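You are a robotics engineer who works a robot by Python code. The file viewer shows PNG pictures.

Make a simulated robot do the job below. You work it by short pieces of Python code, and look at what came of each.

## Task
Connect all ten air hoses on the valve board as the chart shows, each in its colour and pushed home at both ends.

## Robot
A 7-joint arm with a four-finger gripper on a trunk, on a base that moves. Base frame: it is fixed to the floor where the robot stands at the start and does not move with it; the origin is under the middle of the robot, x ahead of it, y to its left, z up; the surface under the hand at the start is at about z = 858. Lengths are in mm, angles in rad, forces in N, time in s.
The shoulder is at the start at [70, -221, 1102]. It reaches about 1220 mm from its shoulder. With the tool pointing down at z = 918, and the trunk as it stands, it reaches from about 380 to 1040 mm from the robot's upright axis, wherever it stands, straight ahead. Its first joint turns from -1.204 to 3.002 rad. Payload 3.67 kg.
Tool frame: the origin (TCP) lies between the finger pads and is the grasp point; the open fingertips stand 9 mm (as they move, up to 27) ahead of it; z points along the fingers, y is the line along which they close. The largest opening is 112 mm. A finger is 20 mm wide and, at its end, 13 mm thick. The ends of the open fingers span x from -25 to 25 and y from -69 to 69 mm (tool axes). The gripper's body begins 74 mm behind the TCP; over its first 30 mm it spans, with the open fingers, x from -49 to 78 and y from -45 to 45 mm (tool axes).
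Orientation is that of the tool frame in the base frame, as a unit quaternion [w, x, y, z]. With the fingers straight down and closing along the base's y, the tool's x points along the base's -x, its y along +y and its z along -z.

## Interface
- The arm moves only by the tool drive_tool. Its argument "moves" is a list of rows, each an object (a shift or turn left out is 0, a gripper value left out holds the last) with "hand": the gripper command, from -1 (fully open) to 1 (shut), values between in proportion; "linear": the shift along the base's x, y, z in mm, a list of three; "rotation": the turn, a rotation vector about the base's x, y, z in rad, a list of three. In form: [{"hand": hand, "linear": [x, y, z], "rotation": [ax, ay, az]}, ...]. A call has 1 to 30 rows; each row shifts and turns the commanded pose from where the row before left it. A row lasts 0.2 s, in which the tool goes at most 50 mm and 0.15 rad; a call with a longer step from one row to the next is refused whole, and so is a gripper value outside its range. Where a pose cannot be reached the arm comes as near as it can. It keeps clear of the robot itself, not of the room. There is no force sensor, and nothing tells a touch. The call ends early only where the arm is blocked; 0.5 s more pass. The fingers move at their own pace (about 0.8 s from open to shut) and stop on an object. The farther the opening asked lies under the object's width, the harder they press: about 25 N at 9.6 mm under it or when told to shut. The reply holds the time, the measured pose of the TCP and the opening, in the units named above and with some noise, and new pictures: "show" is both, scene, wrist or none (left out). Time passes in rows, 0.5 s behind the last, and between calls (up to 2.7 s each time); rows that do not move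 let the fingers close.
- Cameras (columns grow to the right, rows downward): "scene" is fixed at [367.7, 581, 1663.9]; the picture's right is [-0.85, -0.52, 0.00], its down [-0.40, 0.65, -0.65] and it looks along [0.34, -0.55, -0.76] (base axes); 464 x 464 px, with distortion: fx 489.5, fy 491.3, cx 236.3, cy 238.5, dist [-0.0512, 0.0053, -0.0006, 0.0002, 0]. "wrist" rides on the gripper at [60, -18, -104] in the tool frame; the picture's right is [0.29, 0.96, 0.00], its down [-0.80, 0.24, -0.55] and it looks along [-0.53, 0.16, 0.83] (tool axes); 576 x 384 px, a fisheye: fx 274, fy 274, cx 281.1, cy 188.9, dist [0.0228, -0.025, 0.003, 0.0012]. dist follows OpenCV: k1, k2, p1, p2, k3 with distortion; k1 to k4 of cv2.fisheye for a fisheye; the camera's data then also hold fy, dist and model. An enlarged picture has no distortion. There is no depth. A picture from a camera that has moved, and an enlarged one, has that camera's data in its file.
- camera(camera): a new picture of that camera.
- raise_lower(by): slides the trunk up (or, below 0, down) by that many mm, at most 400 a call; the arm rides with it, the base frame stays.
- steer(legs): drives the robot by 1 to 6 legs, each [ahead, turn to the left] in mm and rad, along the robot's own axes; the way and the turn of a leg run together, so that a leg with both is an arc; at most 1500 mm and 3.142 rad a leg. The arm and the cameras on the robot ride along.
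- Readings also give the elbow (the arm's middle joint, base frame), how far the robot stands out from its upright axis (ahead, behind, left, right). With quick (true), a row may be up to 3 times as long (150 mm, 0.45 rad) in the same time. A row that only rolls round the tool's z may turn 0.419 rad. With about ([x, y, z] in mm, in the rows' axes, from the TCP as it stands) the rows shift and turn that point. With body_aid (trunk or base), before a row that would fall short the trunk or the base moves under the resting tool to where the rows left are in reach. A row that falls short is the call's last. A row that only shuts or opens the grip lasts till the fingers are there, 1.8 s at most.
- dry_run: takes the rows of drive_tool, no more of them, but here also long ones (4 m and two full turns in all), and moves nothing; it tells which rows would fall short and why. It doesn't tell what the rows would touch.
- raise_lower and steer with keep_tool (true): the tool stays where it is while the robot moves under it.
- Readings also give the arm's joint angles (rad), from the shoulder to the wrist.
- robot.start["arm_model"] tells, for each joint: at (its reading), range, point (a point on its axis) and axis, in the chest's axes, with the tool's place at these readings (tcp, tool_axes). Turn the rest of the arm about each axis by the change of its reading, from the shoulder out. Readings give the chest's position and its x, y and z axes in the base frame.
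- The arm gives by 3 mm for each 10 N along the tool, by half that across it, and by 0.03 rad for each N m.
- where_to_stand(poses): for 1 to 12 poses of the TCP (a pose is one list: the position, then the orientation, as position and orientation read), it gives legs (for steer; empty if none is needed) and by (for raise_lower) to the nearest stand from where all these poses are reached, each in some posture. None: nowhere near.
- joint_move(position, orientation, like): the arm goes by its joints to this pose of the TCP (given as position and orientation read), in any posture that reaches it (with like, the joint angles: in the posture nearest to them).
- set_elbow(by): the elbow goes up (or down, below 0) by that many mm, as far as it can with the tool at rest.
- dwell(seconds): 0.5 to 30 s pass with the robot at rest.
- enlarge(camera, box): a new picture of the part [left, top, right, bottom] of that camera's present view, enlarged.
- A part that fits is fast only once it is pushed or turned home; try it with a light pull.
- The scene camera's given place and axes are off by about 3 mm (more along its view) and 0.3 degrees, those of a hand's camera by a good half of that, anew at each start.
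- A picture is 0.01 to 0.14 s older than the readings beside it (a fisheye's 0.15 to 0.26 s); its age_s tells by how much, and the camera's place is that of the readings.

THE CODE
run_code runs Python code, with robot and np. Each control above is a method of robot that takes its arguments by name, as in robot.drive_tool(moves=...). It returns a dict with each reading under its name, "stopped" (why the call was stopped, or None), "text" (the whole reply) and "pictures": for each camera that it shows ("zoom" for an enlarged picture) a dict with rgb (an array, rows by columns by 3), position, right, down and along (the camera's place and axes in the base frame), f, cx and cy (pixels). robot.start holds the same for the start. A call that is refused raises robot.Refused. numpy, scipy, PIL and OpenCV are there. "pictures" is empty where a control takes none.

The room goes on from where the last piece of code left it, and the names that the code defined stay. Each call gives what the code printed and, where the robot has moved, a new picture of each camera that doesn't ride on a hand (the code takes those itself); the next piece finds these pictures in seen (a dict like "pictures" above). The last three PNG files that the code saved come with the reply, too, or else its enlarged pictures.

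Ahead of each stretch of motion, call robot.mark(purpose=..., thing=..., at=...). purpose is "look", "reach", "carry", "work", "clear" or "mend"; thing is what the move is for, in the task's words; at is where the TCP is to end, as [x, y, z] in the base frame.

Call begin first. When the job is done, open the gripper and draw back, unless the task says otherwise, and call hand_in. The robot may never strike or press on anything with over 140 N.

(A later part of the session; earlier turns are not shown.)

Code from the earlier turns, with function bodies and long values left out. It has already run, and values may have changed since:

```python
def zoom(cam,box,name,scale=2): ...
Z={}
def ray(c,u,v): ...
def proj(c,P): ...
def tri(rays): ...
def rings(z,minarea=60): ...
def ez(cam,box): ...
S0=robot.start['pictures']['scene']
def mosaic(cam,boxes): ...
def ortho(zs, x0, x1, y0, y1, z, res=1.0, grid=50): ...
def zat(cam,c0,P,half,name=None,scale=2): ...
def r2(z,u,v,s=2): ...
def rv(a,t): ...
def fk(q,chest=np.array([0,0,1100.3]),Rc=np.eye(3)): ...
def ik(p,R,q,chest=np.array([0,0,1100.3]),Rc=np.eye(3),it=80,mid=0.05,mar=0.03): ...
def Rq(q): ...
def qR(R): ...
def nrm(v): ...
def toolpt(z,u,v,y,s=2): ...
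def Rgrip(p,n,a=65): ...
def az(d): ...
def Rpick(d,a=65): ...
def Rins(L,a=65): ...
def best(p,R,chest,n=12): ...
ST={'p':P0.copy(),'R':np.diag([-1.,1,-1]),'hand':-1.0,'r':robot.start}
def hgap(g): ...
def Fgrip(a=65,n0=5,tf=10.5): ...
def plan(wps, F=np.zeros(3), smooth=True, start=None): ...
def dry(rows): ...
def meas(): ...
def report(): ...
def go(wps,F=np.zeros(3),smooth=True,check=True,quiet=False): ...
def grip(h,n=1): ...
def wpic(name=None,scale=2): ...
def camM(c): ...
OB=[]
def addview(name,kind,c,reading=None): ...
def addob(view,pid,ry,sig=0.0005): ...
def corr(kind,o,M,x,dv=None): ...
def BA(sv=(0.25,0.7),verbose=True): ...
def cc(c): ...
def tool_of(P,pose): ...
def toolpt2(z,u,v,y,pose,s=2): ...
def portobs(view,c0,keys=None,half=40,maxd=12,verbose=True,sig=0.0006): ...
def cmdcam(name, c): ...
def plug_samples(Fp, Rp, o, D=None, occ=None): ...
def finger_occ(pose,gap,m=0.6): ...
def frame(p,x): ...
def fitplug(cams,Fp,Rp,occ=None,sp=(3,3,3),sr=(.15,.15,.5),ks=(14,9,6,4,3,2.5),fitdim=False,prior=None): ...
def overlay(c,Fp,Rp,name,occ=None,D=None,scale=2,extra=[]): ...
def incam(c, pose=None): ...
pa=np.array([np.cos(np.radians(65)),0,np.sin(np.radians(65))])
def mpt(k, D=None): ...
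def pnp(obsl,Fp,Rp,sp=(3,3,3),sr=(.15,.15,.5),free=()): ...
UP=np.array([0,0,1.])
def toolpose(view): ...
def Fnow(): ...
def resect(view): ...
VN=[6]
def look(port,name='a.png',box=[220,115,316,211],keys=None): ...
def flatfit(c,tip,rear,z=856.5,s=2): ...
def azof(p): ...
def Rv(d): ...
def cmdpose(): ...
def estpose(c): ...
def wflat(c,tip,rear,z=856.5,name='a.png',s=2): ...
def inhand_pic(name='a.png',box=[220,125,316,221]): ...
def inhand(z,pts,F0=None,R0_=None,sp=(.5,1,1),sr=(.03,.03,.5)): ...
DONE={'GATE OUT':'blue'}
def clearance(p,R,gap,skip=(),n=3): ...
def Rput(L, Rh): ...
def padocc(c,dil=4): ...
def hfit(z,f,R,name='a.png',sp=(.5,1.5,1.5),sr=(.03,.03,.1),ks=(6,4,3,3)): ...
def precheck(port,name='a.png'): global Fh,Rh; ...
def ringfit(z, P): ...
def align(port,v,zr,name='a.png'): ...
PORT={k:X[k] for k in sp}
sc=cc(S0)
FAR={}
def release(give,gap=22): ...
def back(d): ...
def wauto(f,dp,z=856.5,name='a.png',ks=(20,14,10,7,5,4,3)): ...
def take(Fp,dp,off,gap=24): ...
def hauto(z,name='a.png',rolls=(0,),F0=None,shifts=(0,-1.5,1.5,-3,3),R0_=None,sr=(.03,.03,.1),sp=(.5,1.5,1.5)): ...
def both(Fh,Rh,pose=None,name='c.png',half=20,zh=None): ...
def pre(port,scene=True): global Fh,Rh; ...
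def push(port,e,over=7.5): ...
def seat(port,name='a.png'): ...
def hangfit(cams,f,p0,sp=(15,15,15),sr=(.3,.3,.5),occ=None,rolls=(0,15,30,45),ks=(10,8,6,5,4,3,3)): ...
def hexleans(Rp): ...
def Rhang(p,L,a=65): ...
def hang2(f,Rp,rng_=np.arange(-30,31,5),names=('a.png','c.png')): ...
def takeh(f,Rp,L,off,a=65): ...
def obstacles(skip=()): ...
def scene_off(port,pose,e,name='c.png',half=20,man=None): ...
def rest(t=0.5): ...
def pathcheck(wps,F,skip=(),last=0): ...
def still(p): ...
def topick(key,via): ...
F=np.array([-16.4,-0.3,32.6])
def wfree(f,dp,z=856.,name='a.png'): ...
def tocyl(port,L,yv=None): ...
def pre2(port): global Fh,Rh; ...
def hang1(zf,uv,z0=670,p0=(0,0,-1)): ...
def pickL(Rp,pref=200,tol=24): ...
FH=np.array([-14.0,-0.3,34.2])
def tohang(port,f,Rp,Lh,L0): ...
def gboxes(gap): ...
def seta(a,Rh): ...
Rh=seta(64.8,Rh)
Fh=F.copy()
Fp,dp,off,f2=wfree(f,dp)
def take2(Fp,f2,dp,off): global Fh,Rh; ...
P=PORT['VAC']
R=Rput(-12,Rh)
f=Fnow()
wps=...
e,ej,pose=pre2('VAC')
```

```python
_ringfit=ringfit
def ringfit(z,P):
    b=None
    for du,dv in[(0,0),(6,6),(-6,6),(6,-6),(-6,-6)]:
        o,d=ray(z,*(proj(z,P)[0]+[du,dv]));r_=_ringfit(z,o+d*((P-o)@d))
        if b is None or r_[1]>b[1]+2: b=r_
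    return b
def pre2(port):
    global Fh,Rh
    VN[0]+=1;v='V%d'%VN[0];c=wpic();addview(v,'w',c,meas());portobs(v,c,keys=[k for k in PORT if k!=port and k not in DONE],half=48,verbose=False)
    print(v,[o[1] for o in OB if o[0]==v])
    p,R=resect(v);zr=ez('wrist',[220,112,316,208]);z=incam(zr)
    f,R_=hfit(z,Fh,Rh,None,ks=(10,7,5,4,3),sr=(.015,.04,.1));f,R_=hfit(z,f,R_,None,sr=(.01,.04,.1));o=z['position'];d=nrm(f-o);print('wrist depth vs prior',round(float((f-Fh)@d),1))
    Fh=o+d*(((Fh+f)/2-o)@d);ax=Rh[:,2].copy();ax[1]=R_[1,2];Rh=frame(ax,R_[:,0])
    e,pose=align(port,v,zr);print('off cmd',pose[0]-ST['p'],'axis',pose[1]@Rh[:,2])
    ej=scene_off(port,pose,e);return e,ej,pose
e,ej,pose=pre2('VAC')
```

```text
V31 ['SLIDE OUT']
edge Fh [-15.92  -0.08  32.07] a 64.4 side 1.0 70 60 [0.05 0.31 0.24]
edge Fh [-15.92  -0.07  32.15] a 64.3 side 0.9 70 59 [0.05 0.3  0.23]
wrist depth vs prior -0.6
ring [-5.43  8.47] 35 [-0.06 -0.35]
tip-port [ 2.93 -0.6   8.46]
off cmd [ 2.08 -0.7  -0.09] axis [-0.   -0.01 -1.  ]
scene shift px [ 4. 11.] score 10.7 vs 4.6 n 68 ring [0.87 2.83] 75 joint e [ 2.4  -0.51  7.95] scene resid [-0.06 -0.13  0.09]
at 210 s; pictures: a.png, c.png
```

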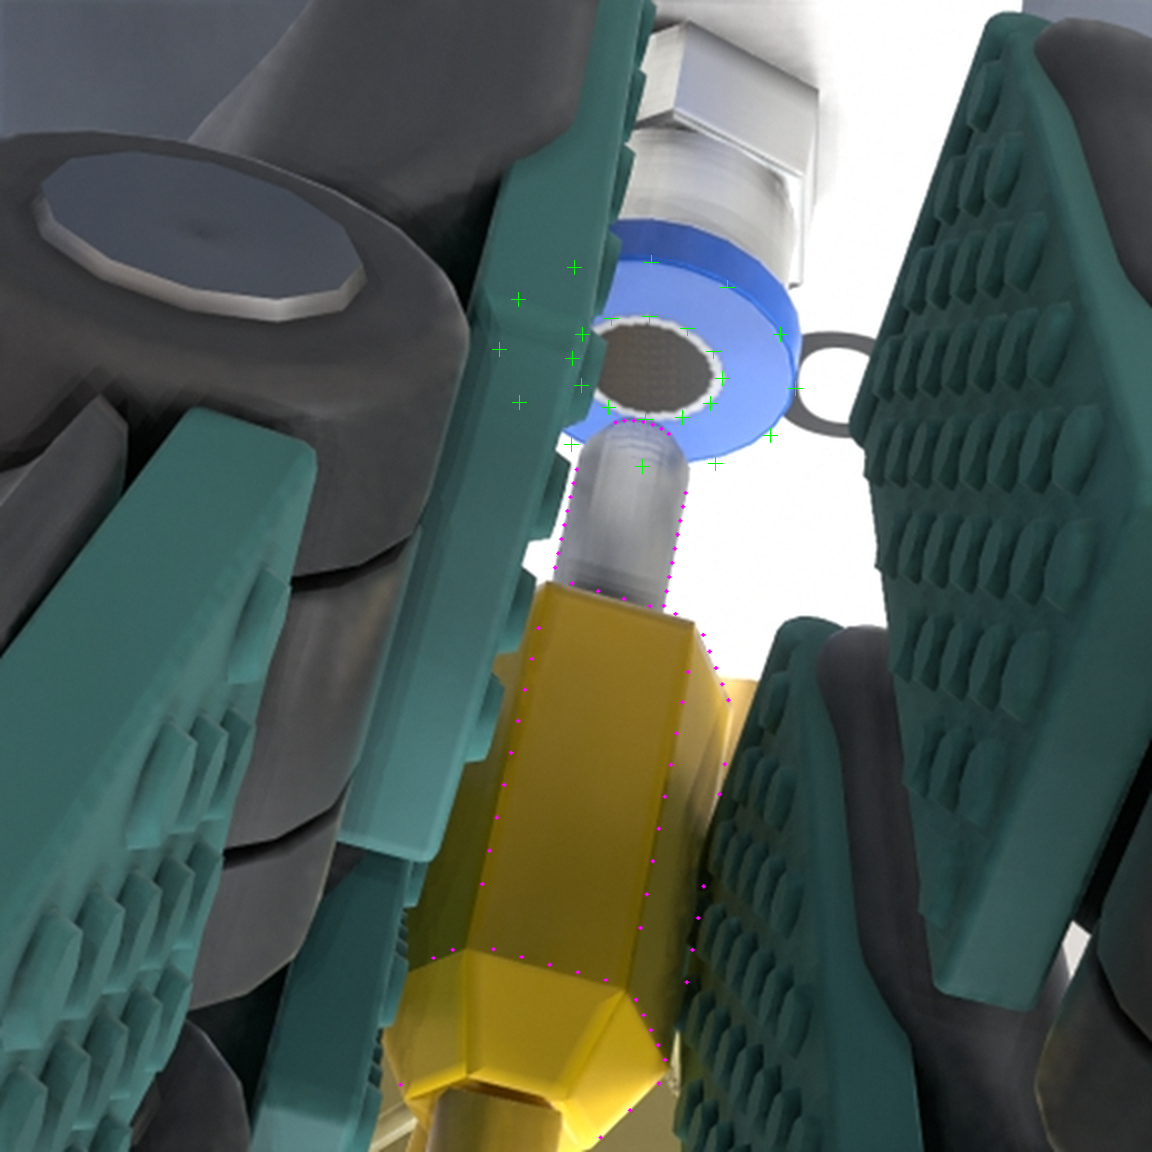

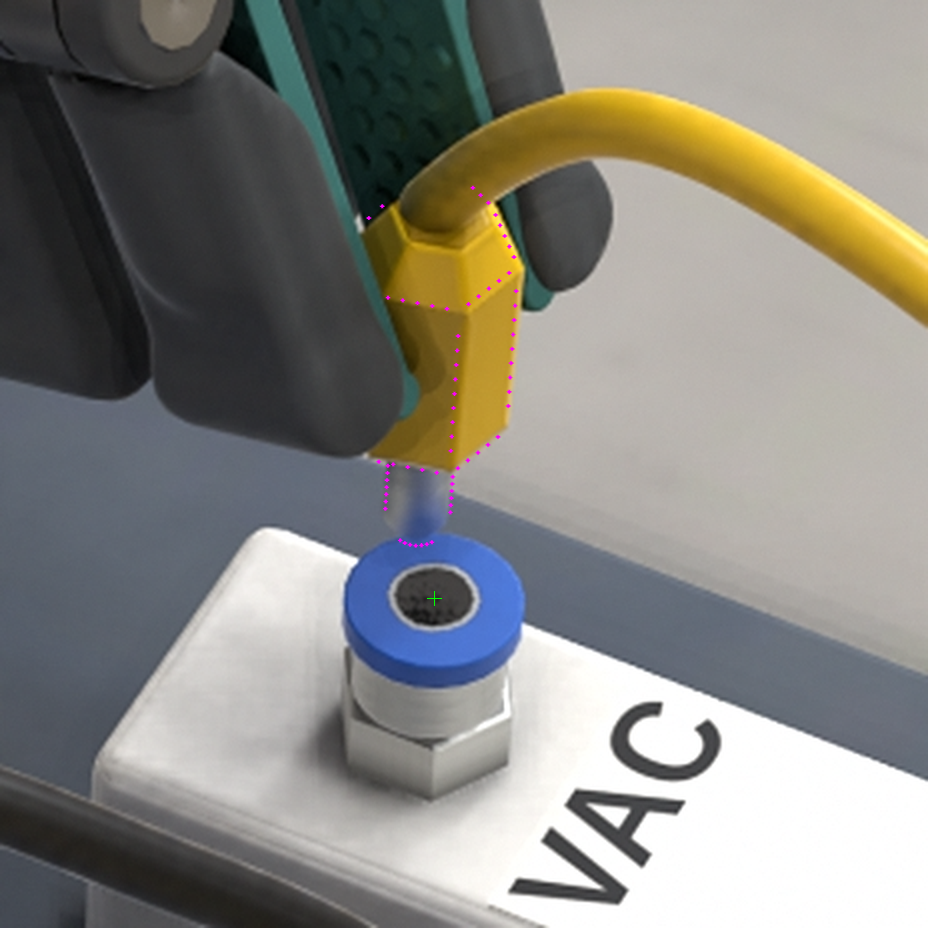

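```python
print(e,ej)
Fh=Fh+pose[1].T@(ej-e); push('VAC',ej); give=seat('VAC'); print(give)
```

```text
[ 2.93 -0.6   8.46] [ 2.4  -0.51  7.95]
11 rows
t 212.4 pos [698.9 -45.6 929.9] err [ 2.27 -0.13  8.  ] rot err mrad [ 9.35 11.15 -3.87] gap 15.3 q [ 2.04  0.43  0.93  1.63 -0.7  -1.36 -2.1 ] chest [-1.2, 0.6, 1107.6] stop None
edge Fh [-15.88  -0.24  31.63] a 64.8 side 0.2 63 48 [0.06 0.35 0.28]
give [ 2.03 -1.15  7.93] port in tool [-15.59  -0.29  33.83] gap by ray 1.61 Fh [-16.34  -0.01  33.1 ] true [-16.28  -0.16  32.37]
[ 2.03 -1.15  7.93]
at 212 s; pictures: scene, a.png
```

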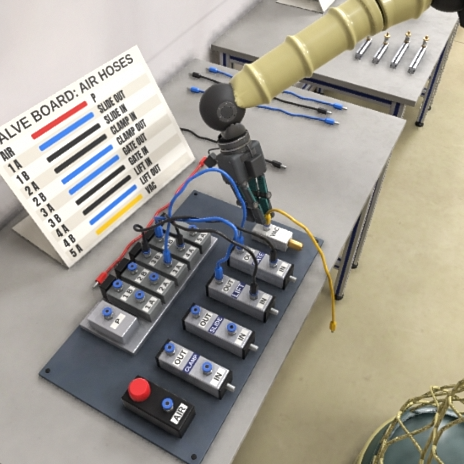

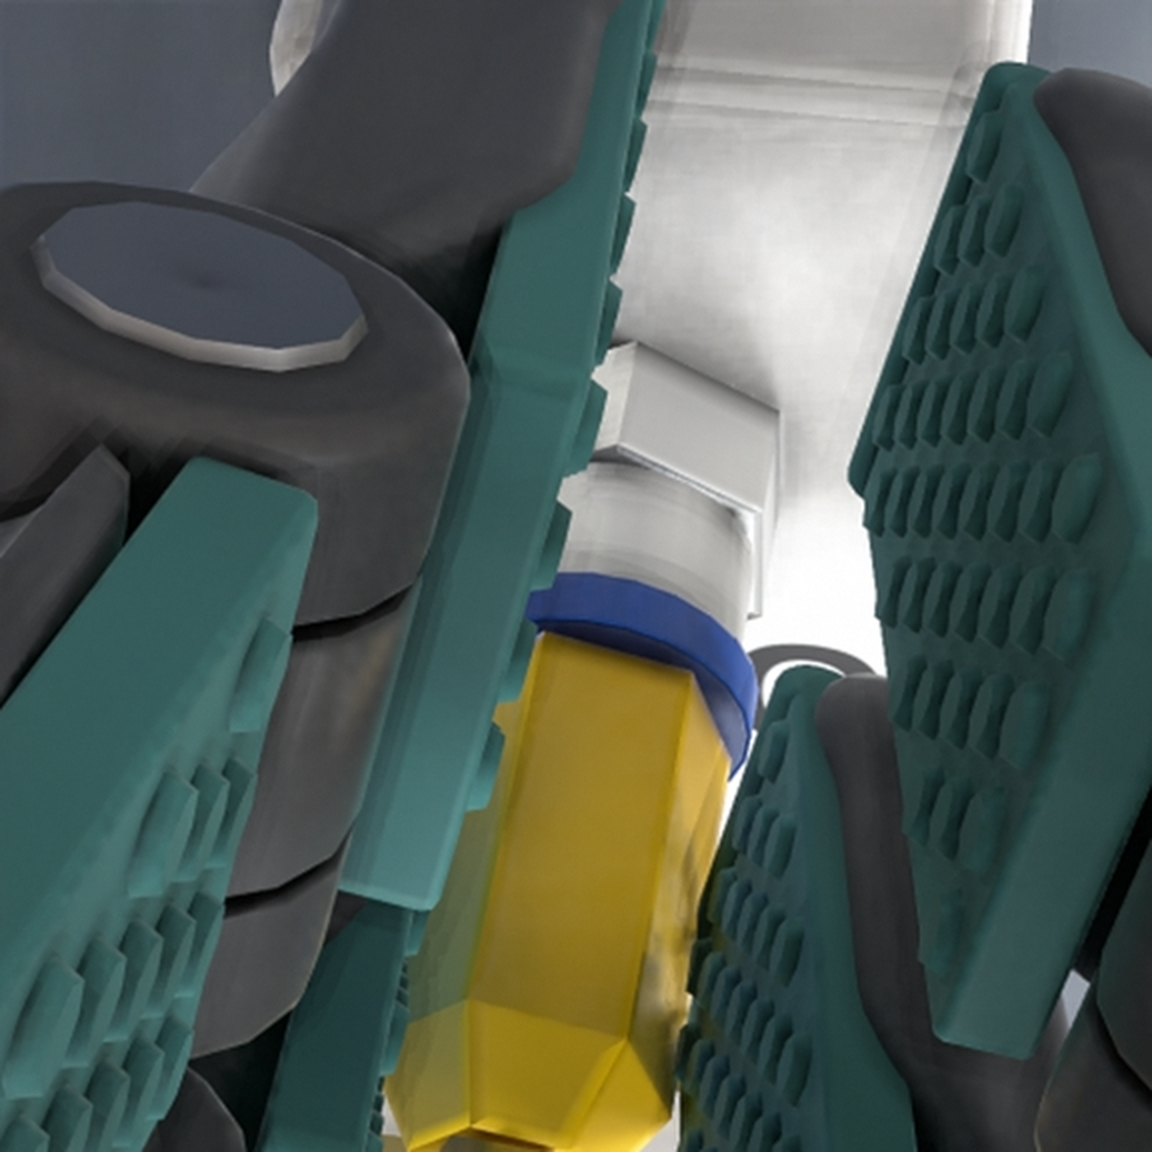

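```python
DONE['VAC']='yellow'
import inspect
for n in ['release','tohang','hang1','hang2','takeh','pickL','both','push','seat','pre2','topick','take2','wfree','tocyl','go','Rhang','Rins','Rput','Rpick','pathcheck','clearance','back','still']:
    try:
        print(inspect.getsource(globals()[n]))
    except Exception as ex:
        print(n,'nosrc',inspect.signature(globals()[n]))
o,d=ray(sc,332,322); Z['f']=zat('scene',S0,o+d*1100,39,'c.png')
```

```text
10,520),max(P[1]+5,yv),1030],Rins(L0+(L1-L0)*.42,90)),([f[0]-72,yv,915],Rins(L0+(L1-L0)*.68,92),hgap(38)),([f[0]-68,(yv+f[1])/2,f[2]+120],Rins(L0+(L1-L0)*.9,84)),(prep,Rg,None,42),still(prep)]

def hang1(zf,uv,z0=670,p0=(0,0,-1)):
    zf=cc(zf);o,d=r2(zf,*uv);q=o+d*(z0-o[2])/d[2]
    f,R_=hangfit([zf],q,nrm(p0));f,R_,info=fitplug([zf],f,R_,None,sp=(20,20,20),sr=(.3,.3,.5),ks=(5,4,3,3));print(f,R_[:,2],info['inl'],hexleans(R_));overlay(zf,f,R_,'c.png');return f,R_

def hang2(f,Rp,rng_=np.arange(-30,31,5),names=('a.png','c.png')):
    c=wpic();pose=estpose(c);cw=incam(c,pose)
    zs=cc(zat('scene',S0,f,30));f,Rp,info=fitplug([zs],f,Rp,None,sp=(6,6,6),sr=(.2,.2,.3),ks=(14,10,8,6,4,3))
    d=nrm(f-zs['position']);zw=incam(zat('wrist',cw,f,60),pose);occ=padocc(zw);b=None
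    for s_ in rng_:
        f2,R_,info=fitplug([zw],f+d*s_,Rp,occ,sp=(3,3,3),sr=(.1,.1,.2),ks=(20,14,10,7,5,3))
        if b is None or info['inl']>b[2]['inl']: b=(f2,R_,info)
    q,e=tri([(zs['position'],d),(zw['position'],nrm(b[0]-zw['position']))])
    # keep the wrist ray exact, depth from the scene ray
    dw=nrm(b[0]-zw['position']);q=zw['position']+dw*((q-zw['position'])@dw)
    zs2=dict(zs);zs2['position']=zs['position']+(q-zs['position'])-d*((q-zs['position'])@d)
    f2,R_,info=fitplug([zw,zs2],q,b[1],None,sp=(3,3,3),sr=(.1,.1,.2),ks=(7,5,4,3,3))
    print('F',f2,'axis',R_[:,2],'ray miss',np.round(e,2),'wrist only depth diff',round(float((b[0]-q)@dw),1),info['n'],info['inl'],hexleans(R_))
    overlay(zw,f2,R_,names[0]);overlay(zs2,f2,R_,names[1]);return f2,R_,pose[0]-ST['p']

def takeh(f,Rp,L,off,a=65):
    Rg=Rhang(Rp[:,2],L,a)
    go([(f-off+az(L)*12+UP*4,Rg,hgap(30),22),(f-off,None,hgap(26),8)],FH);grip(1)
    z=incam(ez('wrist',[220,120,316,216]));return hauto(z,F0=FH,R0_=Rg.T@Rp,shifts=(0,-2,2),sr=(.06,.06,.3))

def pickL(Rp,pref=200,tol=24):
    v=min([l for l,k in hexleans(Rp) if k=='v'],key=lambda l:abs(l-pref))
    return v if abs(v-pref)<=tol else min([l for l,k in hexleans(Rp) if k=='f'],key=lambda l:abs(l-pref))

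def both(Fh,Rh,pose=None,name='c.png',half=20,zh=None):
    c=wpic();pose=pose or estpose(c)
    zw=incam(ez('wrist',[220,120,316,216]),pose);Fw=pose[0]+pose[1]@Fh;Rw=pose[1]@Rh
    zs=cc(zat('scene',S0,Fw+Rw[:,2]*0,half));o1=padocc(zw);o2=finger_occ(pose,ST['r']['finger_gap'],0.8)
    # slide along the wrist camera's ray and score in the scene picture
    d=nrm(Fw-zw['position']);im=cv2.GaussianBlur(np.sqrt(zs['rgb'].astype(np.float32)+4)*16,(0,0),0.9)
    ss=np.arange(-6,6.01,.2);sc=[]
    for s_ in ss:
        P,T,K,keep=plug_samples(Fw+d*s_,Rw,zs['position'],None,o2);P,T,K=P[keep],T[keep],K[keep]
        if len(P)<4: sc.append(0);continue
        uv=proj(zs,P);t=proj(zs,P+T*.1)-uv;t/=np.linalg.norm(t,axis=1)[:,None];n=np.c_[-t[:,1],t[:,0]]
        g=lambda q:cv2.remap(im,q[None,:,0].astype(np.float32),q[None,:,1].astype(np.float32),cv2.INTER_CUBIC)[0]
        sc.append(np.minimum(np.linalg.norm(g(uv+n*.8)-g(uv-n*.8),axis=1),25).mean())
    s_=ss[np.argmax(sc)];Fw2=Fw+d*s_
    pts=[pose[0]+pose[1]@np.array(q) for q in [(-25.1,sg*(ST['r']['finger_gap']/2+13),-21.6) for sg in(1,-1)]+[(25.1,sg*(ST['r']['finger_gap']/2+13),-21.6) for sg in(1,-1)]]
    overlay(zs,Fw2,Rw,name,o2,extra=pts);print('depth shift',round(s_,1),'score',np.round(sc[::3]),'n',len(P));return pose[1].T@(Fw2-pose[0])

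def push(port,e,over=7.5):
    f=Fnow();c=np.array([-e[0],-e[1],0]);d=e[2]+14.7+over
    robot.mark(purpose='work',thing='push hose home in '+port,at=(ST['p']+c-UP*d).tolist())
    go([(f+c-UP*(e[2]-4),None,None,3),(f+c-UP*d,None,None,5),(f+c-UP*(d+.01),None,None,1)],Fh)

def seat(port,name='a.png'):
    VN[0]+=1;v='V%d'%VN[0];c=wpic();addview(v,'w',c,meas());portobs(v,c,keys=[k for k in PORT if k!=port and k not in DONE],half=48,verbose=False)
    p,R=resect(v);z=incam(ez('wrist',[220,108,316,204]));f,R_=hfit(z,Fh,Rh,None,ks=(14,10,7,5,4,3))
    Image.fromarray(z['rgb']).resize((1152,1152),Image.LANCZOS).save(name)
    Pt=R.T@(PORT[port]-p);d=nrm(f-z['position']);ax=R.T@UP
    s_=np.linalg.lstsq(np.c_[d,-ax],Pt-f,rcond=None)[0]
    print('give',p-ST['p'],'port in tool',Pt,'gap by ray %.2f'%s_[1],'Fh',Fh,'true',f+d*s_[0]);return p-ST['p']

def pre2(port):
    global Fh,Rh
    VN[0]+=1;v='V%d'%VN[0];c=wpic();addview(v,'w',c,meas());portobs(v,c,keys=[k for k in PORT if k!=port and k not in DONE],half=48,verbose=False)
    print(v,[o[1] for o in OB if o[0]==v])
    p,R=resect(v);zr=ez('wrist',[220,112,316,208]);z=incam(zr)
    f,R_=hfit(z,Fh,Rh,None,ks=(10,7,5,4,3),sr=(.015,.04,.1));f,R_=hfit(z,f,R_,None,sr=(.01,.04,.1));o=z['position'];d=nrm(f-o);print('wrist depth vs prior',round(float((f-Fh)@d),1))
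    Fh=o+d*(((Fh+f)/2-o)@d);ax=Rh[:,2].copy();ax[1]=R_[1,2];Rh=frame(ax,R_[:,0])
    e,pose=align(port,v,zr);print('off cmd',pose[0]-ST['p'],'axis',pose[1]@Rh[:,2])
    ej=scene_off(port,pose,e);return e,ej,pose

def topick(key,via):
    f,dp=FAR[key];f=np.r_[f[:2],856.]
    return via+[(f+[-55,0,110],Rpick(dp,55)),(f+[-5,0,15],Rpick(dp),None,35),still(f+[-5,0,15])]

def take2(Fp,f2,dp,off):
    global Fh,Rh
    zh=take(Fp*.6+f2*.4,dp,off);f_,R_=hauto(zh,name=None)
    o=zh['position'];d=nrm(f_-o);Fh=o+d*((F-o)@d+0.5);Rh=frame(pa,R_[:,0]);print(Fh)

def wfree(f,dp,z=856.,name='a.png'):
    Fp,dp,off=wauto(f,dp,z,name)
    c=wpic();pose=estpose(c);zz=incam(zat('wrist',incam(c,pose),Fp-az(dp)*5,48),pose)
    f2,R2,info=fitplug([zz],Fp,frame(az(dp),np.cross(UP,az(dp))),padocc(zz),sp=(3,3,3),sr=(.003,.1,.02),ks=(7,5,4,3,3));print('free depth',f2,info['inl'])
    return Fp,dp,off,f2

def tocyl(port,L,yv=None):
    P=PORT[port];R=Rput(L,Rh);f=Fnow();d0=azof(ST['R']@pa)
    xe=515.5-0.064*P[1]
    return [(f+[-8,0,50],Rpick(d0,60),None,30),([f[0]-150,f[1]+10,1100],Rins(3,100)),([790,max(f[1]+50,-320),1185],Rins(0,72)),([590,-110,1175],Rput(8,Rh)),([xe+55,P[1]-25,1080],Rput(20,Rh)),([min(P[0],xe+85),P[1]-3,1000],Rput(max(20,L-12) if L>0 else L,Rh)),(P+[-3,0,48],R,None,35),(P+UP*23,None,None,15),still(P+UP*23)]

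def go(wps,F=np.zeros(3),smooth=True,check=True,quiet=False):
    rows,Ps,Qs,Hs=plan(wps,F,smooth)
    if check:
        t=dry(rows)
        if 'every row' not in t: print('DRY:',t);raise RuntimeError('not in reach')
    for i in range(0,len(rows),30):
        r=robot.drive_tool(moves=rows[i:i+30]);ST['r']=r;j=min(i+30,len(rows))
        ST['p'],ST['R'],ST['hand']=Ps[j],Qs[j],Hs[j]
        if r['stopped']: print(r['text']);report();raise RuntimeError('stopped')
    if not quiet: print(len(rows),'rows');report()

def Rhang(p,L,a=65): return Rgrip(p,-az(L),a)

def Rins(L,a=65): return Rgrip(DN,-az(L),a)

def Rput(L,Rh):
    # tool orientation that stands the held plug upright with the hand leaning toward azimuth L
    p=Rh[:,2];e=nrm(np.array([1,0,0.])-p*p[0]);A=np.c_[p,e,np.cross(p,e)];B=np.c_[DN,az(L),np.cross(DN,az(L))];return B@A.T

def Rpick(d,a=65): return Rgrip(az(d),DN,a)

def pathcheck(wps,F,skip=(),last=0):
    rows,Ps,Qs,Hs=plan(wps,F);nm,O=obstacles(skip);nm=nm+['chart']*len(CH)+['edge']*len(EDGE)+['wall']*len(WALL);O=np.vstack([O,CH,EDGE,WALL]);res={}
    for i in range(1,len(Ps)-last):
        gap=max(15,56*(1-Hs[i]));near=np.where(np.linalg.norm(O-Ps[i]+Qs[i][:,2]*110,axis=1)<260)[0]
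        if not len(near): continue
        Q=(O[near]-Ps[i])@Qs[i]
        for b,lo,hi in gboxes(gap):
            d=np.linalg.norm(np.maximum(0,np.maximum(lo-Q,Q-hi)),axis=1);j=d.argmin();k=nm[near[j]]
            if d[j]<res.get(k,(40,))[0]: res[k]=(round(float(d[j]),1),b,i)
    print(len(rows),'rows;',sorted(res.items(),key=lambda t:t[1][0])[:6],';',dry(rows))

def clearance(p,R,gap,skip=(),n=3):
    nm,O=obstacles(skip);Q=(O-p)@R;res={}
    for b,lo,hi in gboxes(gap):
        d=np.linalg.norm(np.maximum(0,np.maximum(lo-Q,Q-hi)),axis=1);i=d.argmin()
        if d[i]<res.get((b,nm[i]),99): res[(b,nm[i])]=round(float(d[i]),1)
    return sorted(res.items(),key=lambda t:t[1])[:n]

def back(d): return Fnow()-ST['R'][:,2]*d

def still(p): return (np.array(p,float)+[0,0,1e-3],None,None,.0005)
at 212 s; pictures: c.png
```

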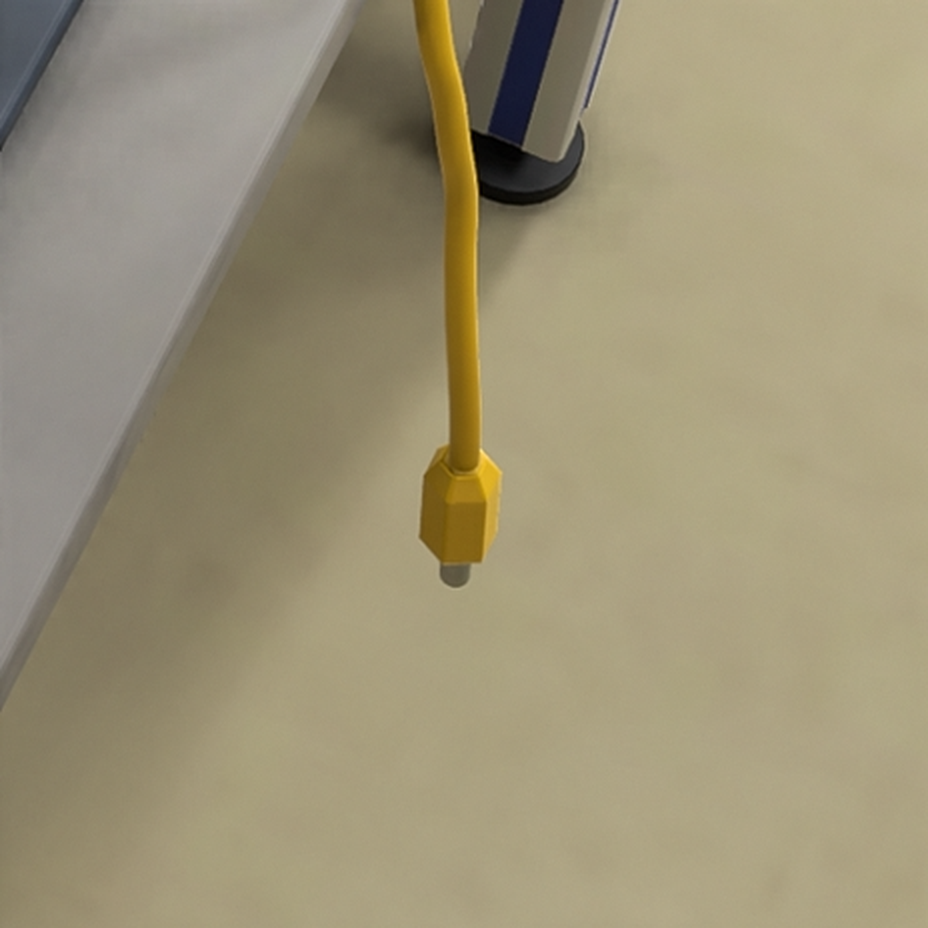

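```python
fh_,Rh_=hang1(Z['f'],(457,548),750)
```

```text
F [465.62  25.31 749.81] axis [-0.1  -0.02 -0.99] 53 41 [2.27 3.3  6.64]
[465.64  25.22 749.7 ] [-0.1  -0.02 -0.99] 41 [(21, 'v'), (51, 'f'), (81, 'v'), (111, 'f'), (141, 'v'), (171, 'f'), (201, 'v'), (231, 'f'), (261, 'v'), (291, 'f'), (321, 'v'), (351, 'f')]
at 212 s; pictures: c.png
```

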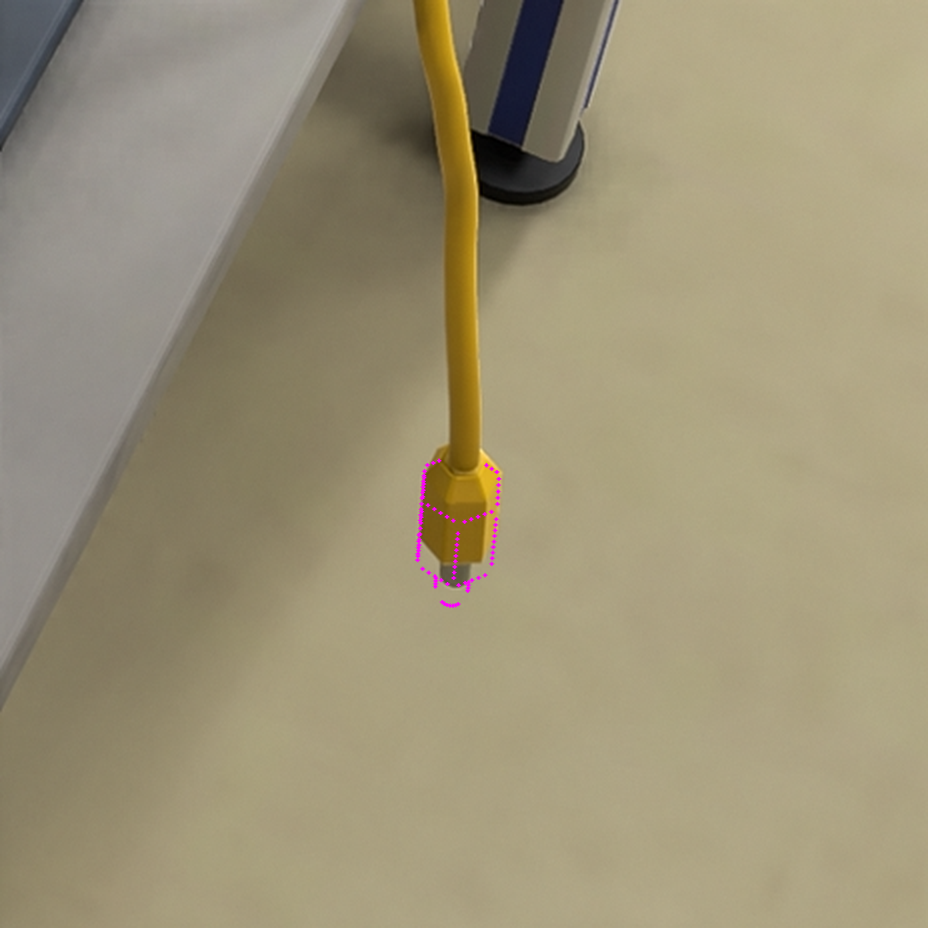

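```python
for z0 in (720,760,800):
    fh_,Rh_=hang1(Z['f'],(458,533),z0)
print(ST['r']['text'][:1500])
```

```text
F [475.14 -25.09 672.55] axis [-0.11 -0.   -0.99] 97 93 [1.94 2.78 5.5 ]
[476.66 -33.78 658.21] [-0.12  0.   -0.99] 91 [(5, 'v'), (35, 'f'), (65, 'v'), (94, 'f'), (124, 'v'), (154, 'f'), (185, 'v'), (215, 'f'), (245, 'v'), (274, 'f'), (304, 'v'), (334, 'f')]
F [467.64  14.96 739.18] axis [-0.08 -0.02 -1.  ] 70 61 [4.09 1.95 7.37]
[472.62 -11.59 695.27] [-0.1  -0.01 -0.99] 70 [(28, 'f'), (58, 'v'), (88, 'f'), (118, 'v'), (148, 'f'), (178, 'v'), (208, 'f'), (238, 'v'), (268, 'f'), (298, 'v'), (328, 'f'), (358, 'v')]
F [464.5   31.44 766.48] axis [-0.07 -0.03 -1.  ] 66 54 [4.38 2.09 7.9 ]
[468.51  10.33 731.56] [-0.08 -0.02 -1.  ] 61 [(24, 'f'), (54, 'v'), (84, 'f'), (114, 'v'), (144, 'f'), (174, 'v'), (204, 'f'), (234, 'v'), (264, 'f'), (294, 'v'), (324, 'f'), (354, 'v')]
time: 212.4
position: [698.9, -45.6, 929.9]
orientation: [-0.027, 0.969, -0.103, -0.221]
finger_gap: 15.3
joint angles: [2.042, 0.433, 0.93, 1.628, -0.705, -1.356, -2.103]
elbow: [511.8, -410.8, 1308.4]
joints allow a turn about the tool's z of: [4.014, -1.047]
trunk travel left (down, up): [-554.0, 286.0]
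robot x, y, heading: [0.2, 1.1, -0.002]
stands out: [863.0, 280.0, 300.0, 509.0]
chest position: [-1.2, 0.6, 1107.6]
chest axes: [[1.0, -0.0001, 0.0008], [0.0001, 1.0, 0.0003], [-0.0008, -0.0003, 1.0]]
at 212 s; pictures: c.png
```

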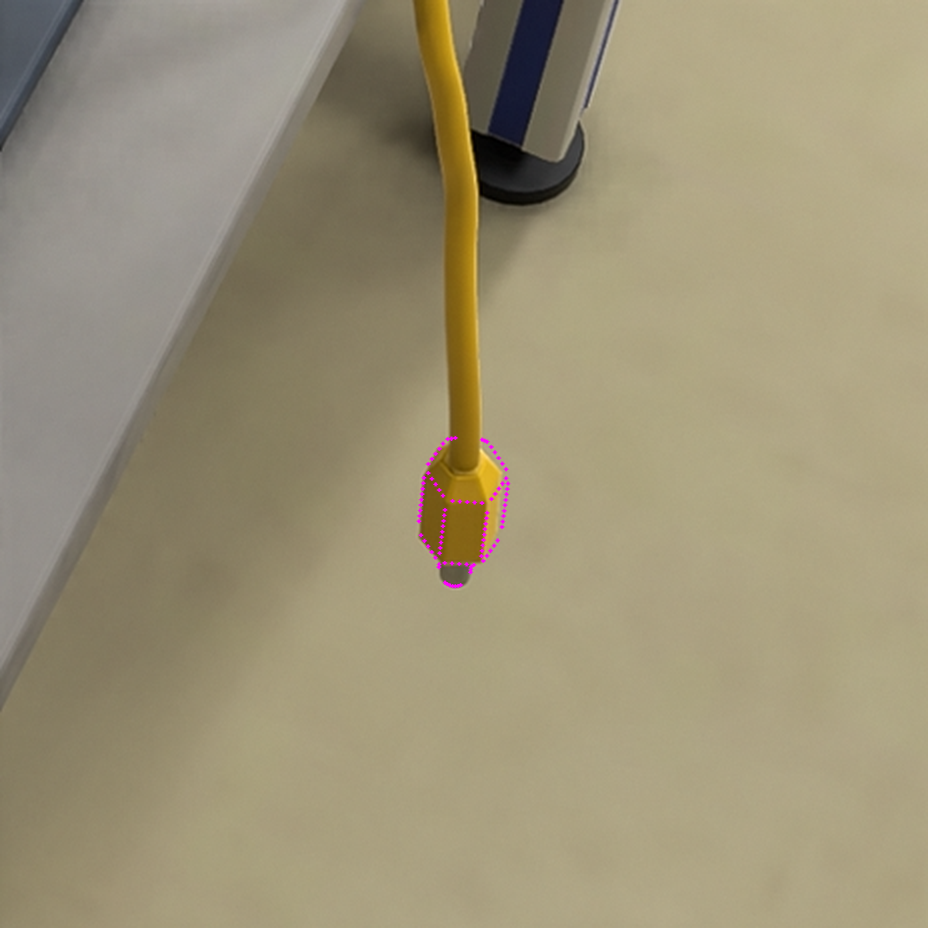

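```python
for z0 in (600,640,670):
    fh_,Rh_=hang1(Z['f'],(458,533),z0)
```

```text
F [478.73 -45.35 639.15] axis [-0.13  0.02 -0.99] 96 92 [3.48 0.62 5.73]
[477.4 -37.9 651.4] [-0.12  0.01 -0.99] 91 [(5, 'v'), (35, 'f'), (65, 'v'), (94, 'f'), (124, 'v'), (154, 'f'), (185, 'v'), (215, 'f'), (245, 'v'), (274, 'f'), (304, 'v'), (334, 'f')]
F [477.3  -37.27 652.45] axis [-0.12  0.01 -0.99] 98 92 [1.93 2.77 5.48]
[477.01 -35.68 655.06] [-0.12  0.01 -0.99] 92 [(5, 'v'), (35, 'f'), (65, 'v'), (94, 'f'), (124, 'v'), (154, 'f'), (185, 'v'), (215, 'f'), (245, 'v'), (274, 'f'), (304, 'v'), (334, 'f')]
F [476.66 -33.69 658.35] axis [-0.12  0.01 -0.99] 97 92 [3.26 0.58 5.38]
[477.04 -35.87 654.76] [-0.12  0.01 -0.99] 92 [(4, 'v'), (35, 'f'), (64, 'v'), (94, 'f'), (124, 'v'), (154, 'f'), (184, 'v'), (215, 'f'), (244, 'v'), (274, 'f'), (304, 'v'), (334, 'f')]
at 212 s; pictures: c.png
```

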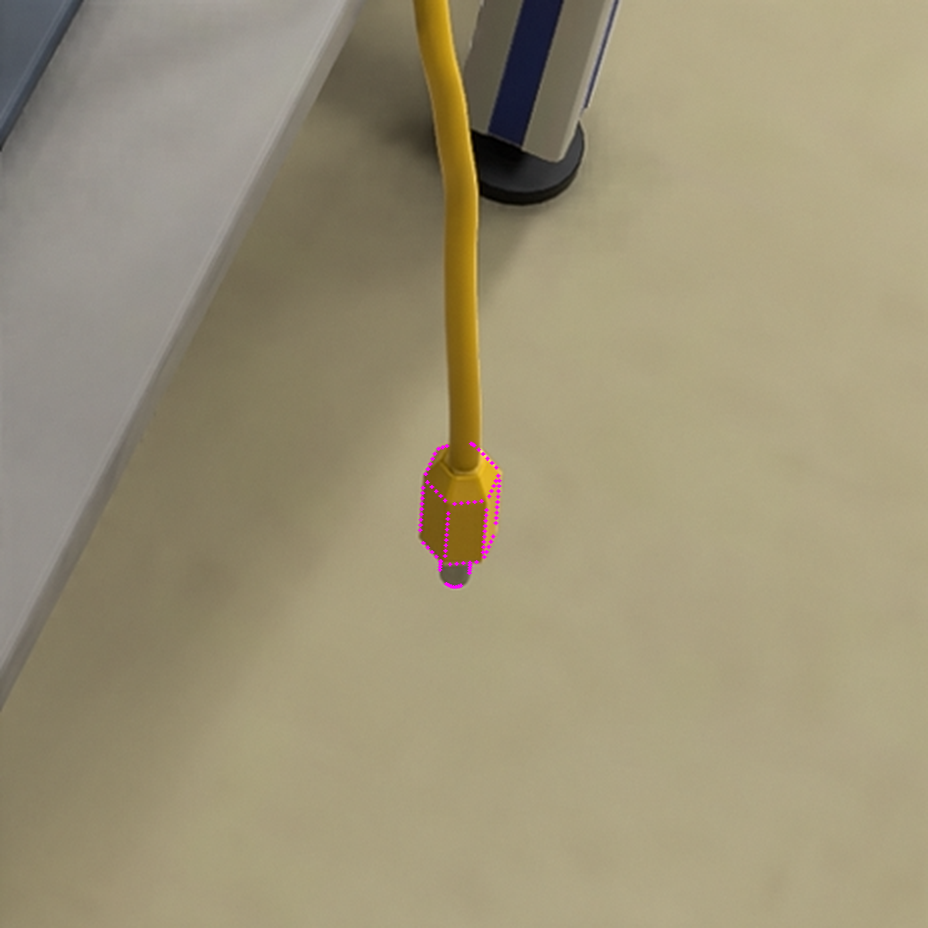

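```python
Lh=184;f=fh_;Rg=Rhang(Rh_[:,2],Lh);prep=f+az(Lh)*34+UP*18
Fsave=Fh.copy();Fh=FH.copy()
for yv in (0,30,60,85):
    wps=[(back(40),None,None,25),([660,-45,1045],Rins(-40,80),hgap(30)),([520,yv*.6-10,1040],Rins(-85,90)),([f[0]-66,yv,915],Rins(-128,94),hgap(38)),([f[0]-62,(yv+f[1])/2,f[2]+120],Rins(-162,86)),(prep,Rg,None,42),still(prep)]
    print(yv);pathcheck(wps,FH,['VAC'])
Fh=Fsave
```

```text
0
30 rows; [] ; would fall short: row 24, 25 (row 24: joint 4 at its end (1 is at the shoulder); short by 10.0 mm and 0.035 rad; another posture of the arm reaches the last pose; with body_aid the robot looks for a place from which the rows are in reach)
30
30 rows; [] ; would fall short: row 26 (row 26: joint 4 at its end (1 is at the shoulder); short by 37.0 mm and 0.122 rad; another posture of the arm reaches the last pose; with body_aid the robot looks for a place from which the rows are in reach)
60
31 rows; [] ; every row is in reach
85
31 rows; [] ; every row is in reach
at 212 s; pictures: scene
```

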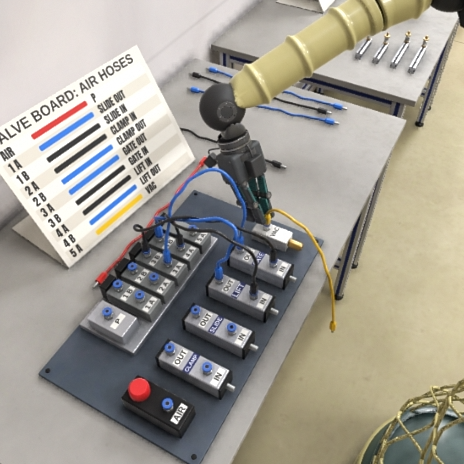

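```python
am=robot.start['arm_model'];print(am)
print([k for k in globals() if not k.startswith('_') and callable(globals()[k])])
```

```text
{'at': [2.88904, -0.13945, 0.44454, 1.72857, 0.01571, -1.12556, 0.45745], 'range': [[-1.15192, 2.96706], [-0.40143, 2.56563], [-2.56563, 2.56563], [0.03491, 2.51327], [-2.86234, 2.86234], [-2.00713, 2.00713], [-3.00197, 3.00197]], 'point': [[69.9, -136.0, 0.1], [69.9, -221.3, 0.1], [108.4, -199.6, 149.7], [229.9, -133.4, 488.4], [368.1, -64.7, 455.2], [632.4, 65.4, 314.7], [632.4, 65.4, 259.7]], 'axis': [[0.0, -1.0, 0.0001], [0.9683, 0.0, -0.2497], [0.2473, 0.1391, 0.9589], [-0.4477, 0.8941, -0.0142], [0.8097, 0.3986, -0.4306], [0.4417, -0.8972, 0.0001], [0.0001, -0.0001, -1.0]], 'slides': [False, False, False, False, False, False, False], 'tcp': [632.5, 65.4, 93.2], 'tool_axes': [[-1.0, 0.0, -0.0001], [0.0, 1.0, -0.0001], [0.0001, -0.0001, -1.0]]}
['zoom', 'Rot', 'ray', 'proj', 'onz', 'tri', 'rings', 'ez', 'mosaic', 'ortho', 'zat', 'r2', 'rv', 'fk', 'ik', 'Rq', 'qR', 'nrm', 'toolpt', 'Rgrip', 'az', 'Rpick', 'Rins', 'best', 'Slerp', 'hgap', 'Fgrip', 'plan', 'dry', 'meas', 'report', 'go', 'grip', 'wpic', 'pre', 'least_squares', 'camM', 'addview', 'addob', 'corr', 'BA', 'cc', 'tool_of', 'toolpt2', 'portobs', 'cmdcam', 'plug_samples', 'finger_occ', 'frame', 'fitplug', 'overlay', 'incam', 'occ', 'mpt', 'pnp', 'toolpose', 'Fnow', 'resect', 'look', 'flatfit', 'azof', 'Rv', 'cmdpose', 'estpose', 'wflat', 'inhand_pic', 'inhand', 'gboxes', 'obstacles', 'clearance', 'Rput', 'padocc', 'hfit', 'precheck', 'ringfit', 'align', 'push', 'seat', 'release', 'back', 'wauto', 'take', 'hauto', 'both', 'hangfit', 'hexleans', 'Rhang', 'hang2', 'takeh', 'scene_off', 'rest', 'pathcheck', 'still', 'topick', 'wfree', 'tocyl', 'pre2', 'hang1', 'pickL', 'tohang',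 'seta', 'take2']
at 212 s; pictures: none, as the robot has not moved
```

```python
def wdist(wps,F_):
    rows,Ps,Qs,Hs=plan(wps,F_);sh=np.array([70,-221,ST['r']['chest_position'][2] if 'chest_position' in ST['r'] else 1105])
    return np.round([np.linalg.norm(p-R[:,2]*221.5-sh) for p,R in zip(Ps,Qs)]).astype(int)
print(ST['r'].keys())
Fh=FH.copy()
for Lh in (184,170,154):
  Rg=Rhang(Rh_[:,2],Lh);prep=f+az(Lh)*34+UP*18
  for yv in (30,85):
    wps=[(back(40),None,None,25),([660,-45,1045],Rins(-40,80),hgap(30)),([520,yv*.6-10,1040],Rins(-85,90)),([f[0]-66,yv,915],Rins(-128,94),hgap(38)),([f[0]-62,(yv+f[1])/2,f[2]+120],Rins(-162+(Lh-184)*.6,86)),(prep,Rg,None,42),still(prep),(f,None,None,10)]
    print(Lh,yv,wdist(wps,FH)[10:])
Fh=Fsave
```

```text
dict_keys(['stopped', 'text', 'time', 'position', 'orientation', 'finger_gap', 'joint angles', 'elbow', "joints allow a turn about the tool's z of", 'trunk travel left (down, up)', 'robot x, y, heading', 'stands out', 'chest position', 'chest axes', 'pictures'])
184 30 [598 575 554 534 514 495 477 461 446 432 418 407 397 390 384 378 377 381 382 384 391 400 409 416 418]
184 85 [603 583 564 548 531 515 501 488 476 465 449 433 420 409 400 390 383 381 382 382 384 391 400 409 416 418]
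170 30 [598 575 554 534 514 495 477 461 446 432 421 411 402 395 390 386 385 390 399 402 404 410 417 425 431 432]
170 85 [603 583 564 548 531 515 501 488 476 465 452 439 427 417 409 402 397 394 396 401 402 404 410 417 425 431 432]
154 30 [598 575 554 534 514 495 477 461 446 433 422 413 406 399 394 391 390 394 403 417 431 435 436 440 445 451 455 456]
154 85 [603 583 564 548 531 515 501 488 476 466 454 443 432 423 416 410 406 406 411 421 432 435 436 440 445 451 455 456]
at 212 s; pictures: none, as the robot has not moved
```

```python
Fh=FH.copy();Lh=178
Rg=Rhang(Rh_[:,2],Lh,70);prep=f+az(Lh)*34+UP*18
wps=[(back(40),None,None,25),([660,-40,1045],Rins(-40,80),hgap(30)),([520,35,1040],Rins(-85,90)),([f[0]-60,75,915],Rins(-128,96),hgap(38)),([f[0]-55,22,f[2]+120],Rins(-166,92)),(prep,Rg,None,42),still(prep)]
print(wdist(wps+[(f+az(Lh)*12+UP*4,Rhang(Rh_[:,2],Lh),None,22),(f,None,None,8)],FH)[10:]);pathcheck(wps,FH,['VAC'])
Fh=Fsave
```

```text
[603 582 563 546 530 515 502 491 481 472 461 450 441 434 428 417 408 403 401 401 402 407 412 418 422 423]
31 rows; [] ; every row is in reach
at 212 s; pictures: scene
```

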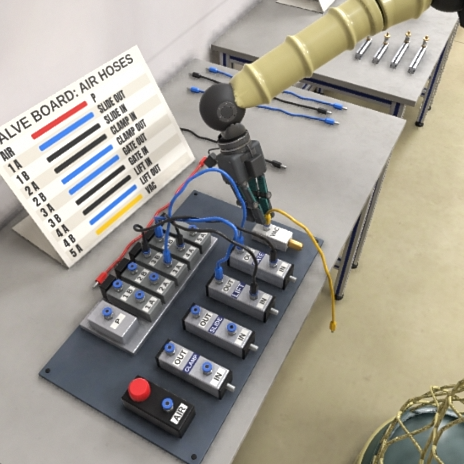

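```python
robot.mark(purpose='clear',thing='yellow hose at VAC',at=(ST['p']-ST['R'][:,2]*40).tolist())
release(7.9,23);Fh=FH.copy()
wps[0]=(back(40),None,None,25)
robot.mark(purpose='reach',thing='free end of the yellow hose',at=(f-Rhang(Rh_[:,2],Lh)@FH).tolist())
go(wps,FH)
fh_,Rh_,off=hang2(fh_,Rh_)
```

```text
t 213.6 pos [697.5 -46.8 929.3] err [ 0.87 -1.33  1.  ] rot err mrad [-0.16 -0.5  -3.95] gap 23.4 q [ 2.05  0.43  0.93  1.64 -0.71 -1.35 -2.1 ] chest [0.2, -1.4, 1106.0] stop None
31 rows
t 222.4 pos [421.8 -32.8 702.4] err [ 0.1   0.92 -0.51] rot err mrad [ 1.8  -0.11 -2.86] gap 37.7 q [ 1.94  0.21  0.68  2.46 -2.22 -0.96  2.44] chest [1.0, -0.4, 1104.4] stop None
F [474.26 -22.16 675.62] axis [-0.11  0.01 -0.99] ray miss [0.44 0.44] wrist only depth diff 0.1 193 162 [(1, 'v'), (31, 'f'), (61, 'v'), (91, 'f'), (121, 'v'), (151, 'f'), (181, 'v'), (211, 'f'), (241, 'v'), (271, 'f'), (301, 'v'), (331, 'f')]
at 222 s; pictures: scene, a.png, c.png
```

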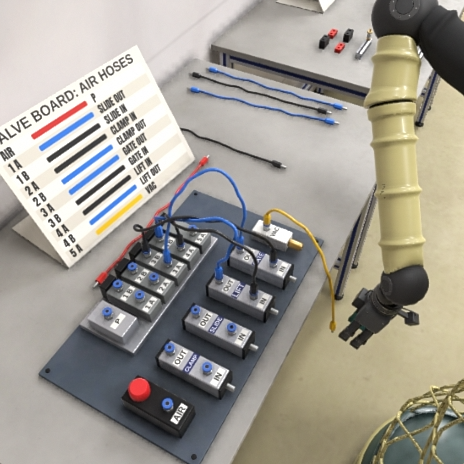

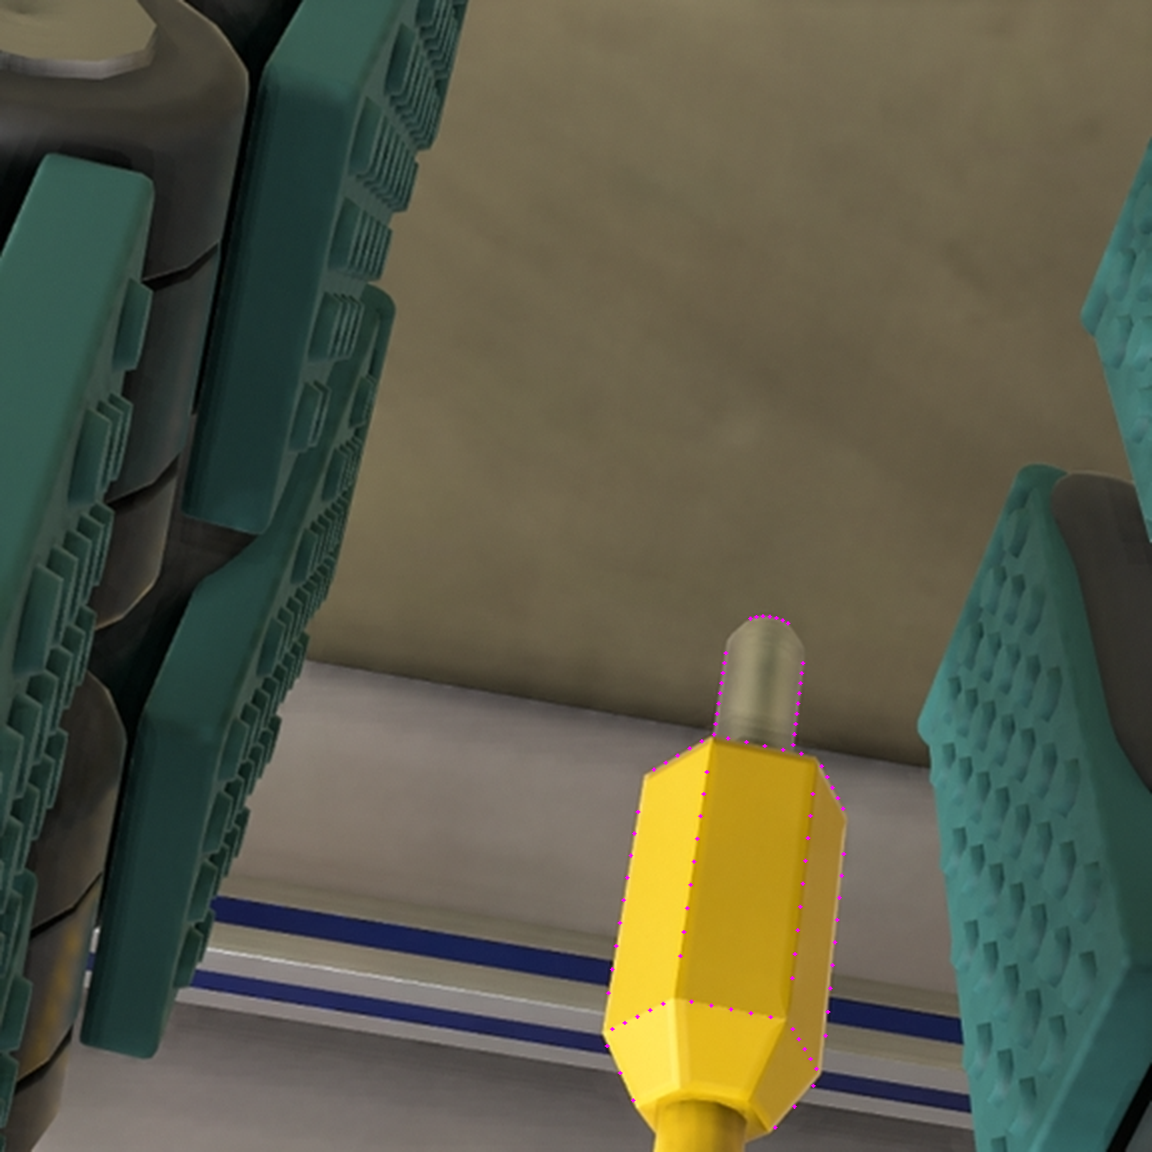

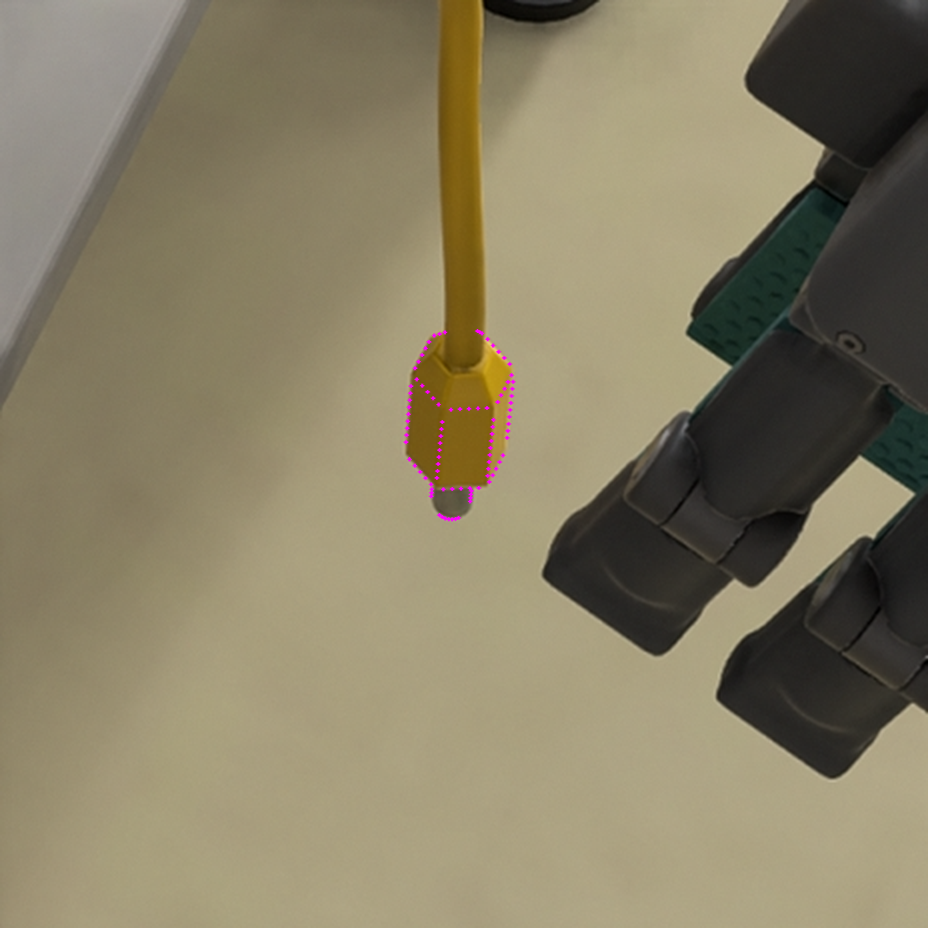

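```python
Fh,Rh=takeh(fh_,Rh_,181,off)
Fb=both(Fh,Rh);print(Fh,Fb);Fh=(Fh+Fb)/2;Rh=seta(64.8,Rh)
Z['m']=zat('scene',S0,PORT['5A']+UP*30,60,'b.png')
```

```text
6 rows
t 223.9 pos [452.4 -22.9 705.7] err [3.08 0.61 1.89] rot err mrad [-3.8  -2.6  -2.34] gap 25.9 q [ 1.94  0.19  0.68  2.44 -2.31 -1.01  2.44] chest [1.1, -0.2, 1104.4] stop None
t 224.5 pos [452.5 -23.1 705.5] err [3.18 0.41 1.69] rot err mrad [-3.8  -2.6  -2.34] gap 15.5 q [ 1.94  0.2   0.68  2.44 -2.31 -1.01  2.44] chest [1.1, -0.4, 1104.4] stop None
edge Fh [-12.88  -0.01  35.01] a 64.9 side 0.6 79 63 [0.04 0.3  0.24]
depth shift 0.6 score [ 6.  9.  9.  9.  7.  7.  7. 11. 12. 10. 19. 20.  7.  6.  5.  4.  3.  4.  4.  3.  3.] n 26
[-12.88  -0.01  35.01] [-13.15   0.04  35.54]
at 225 s; pictures: scene, a.png, c.png, b.png
```

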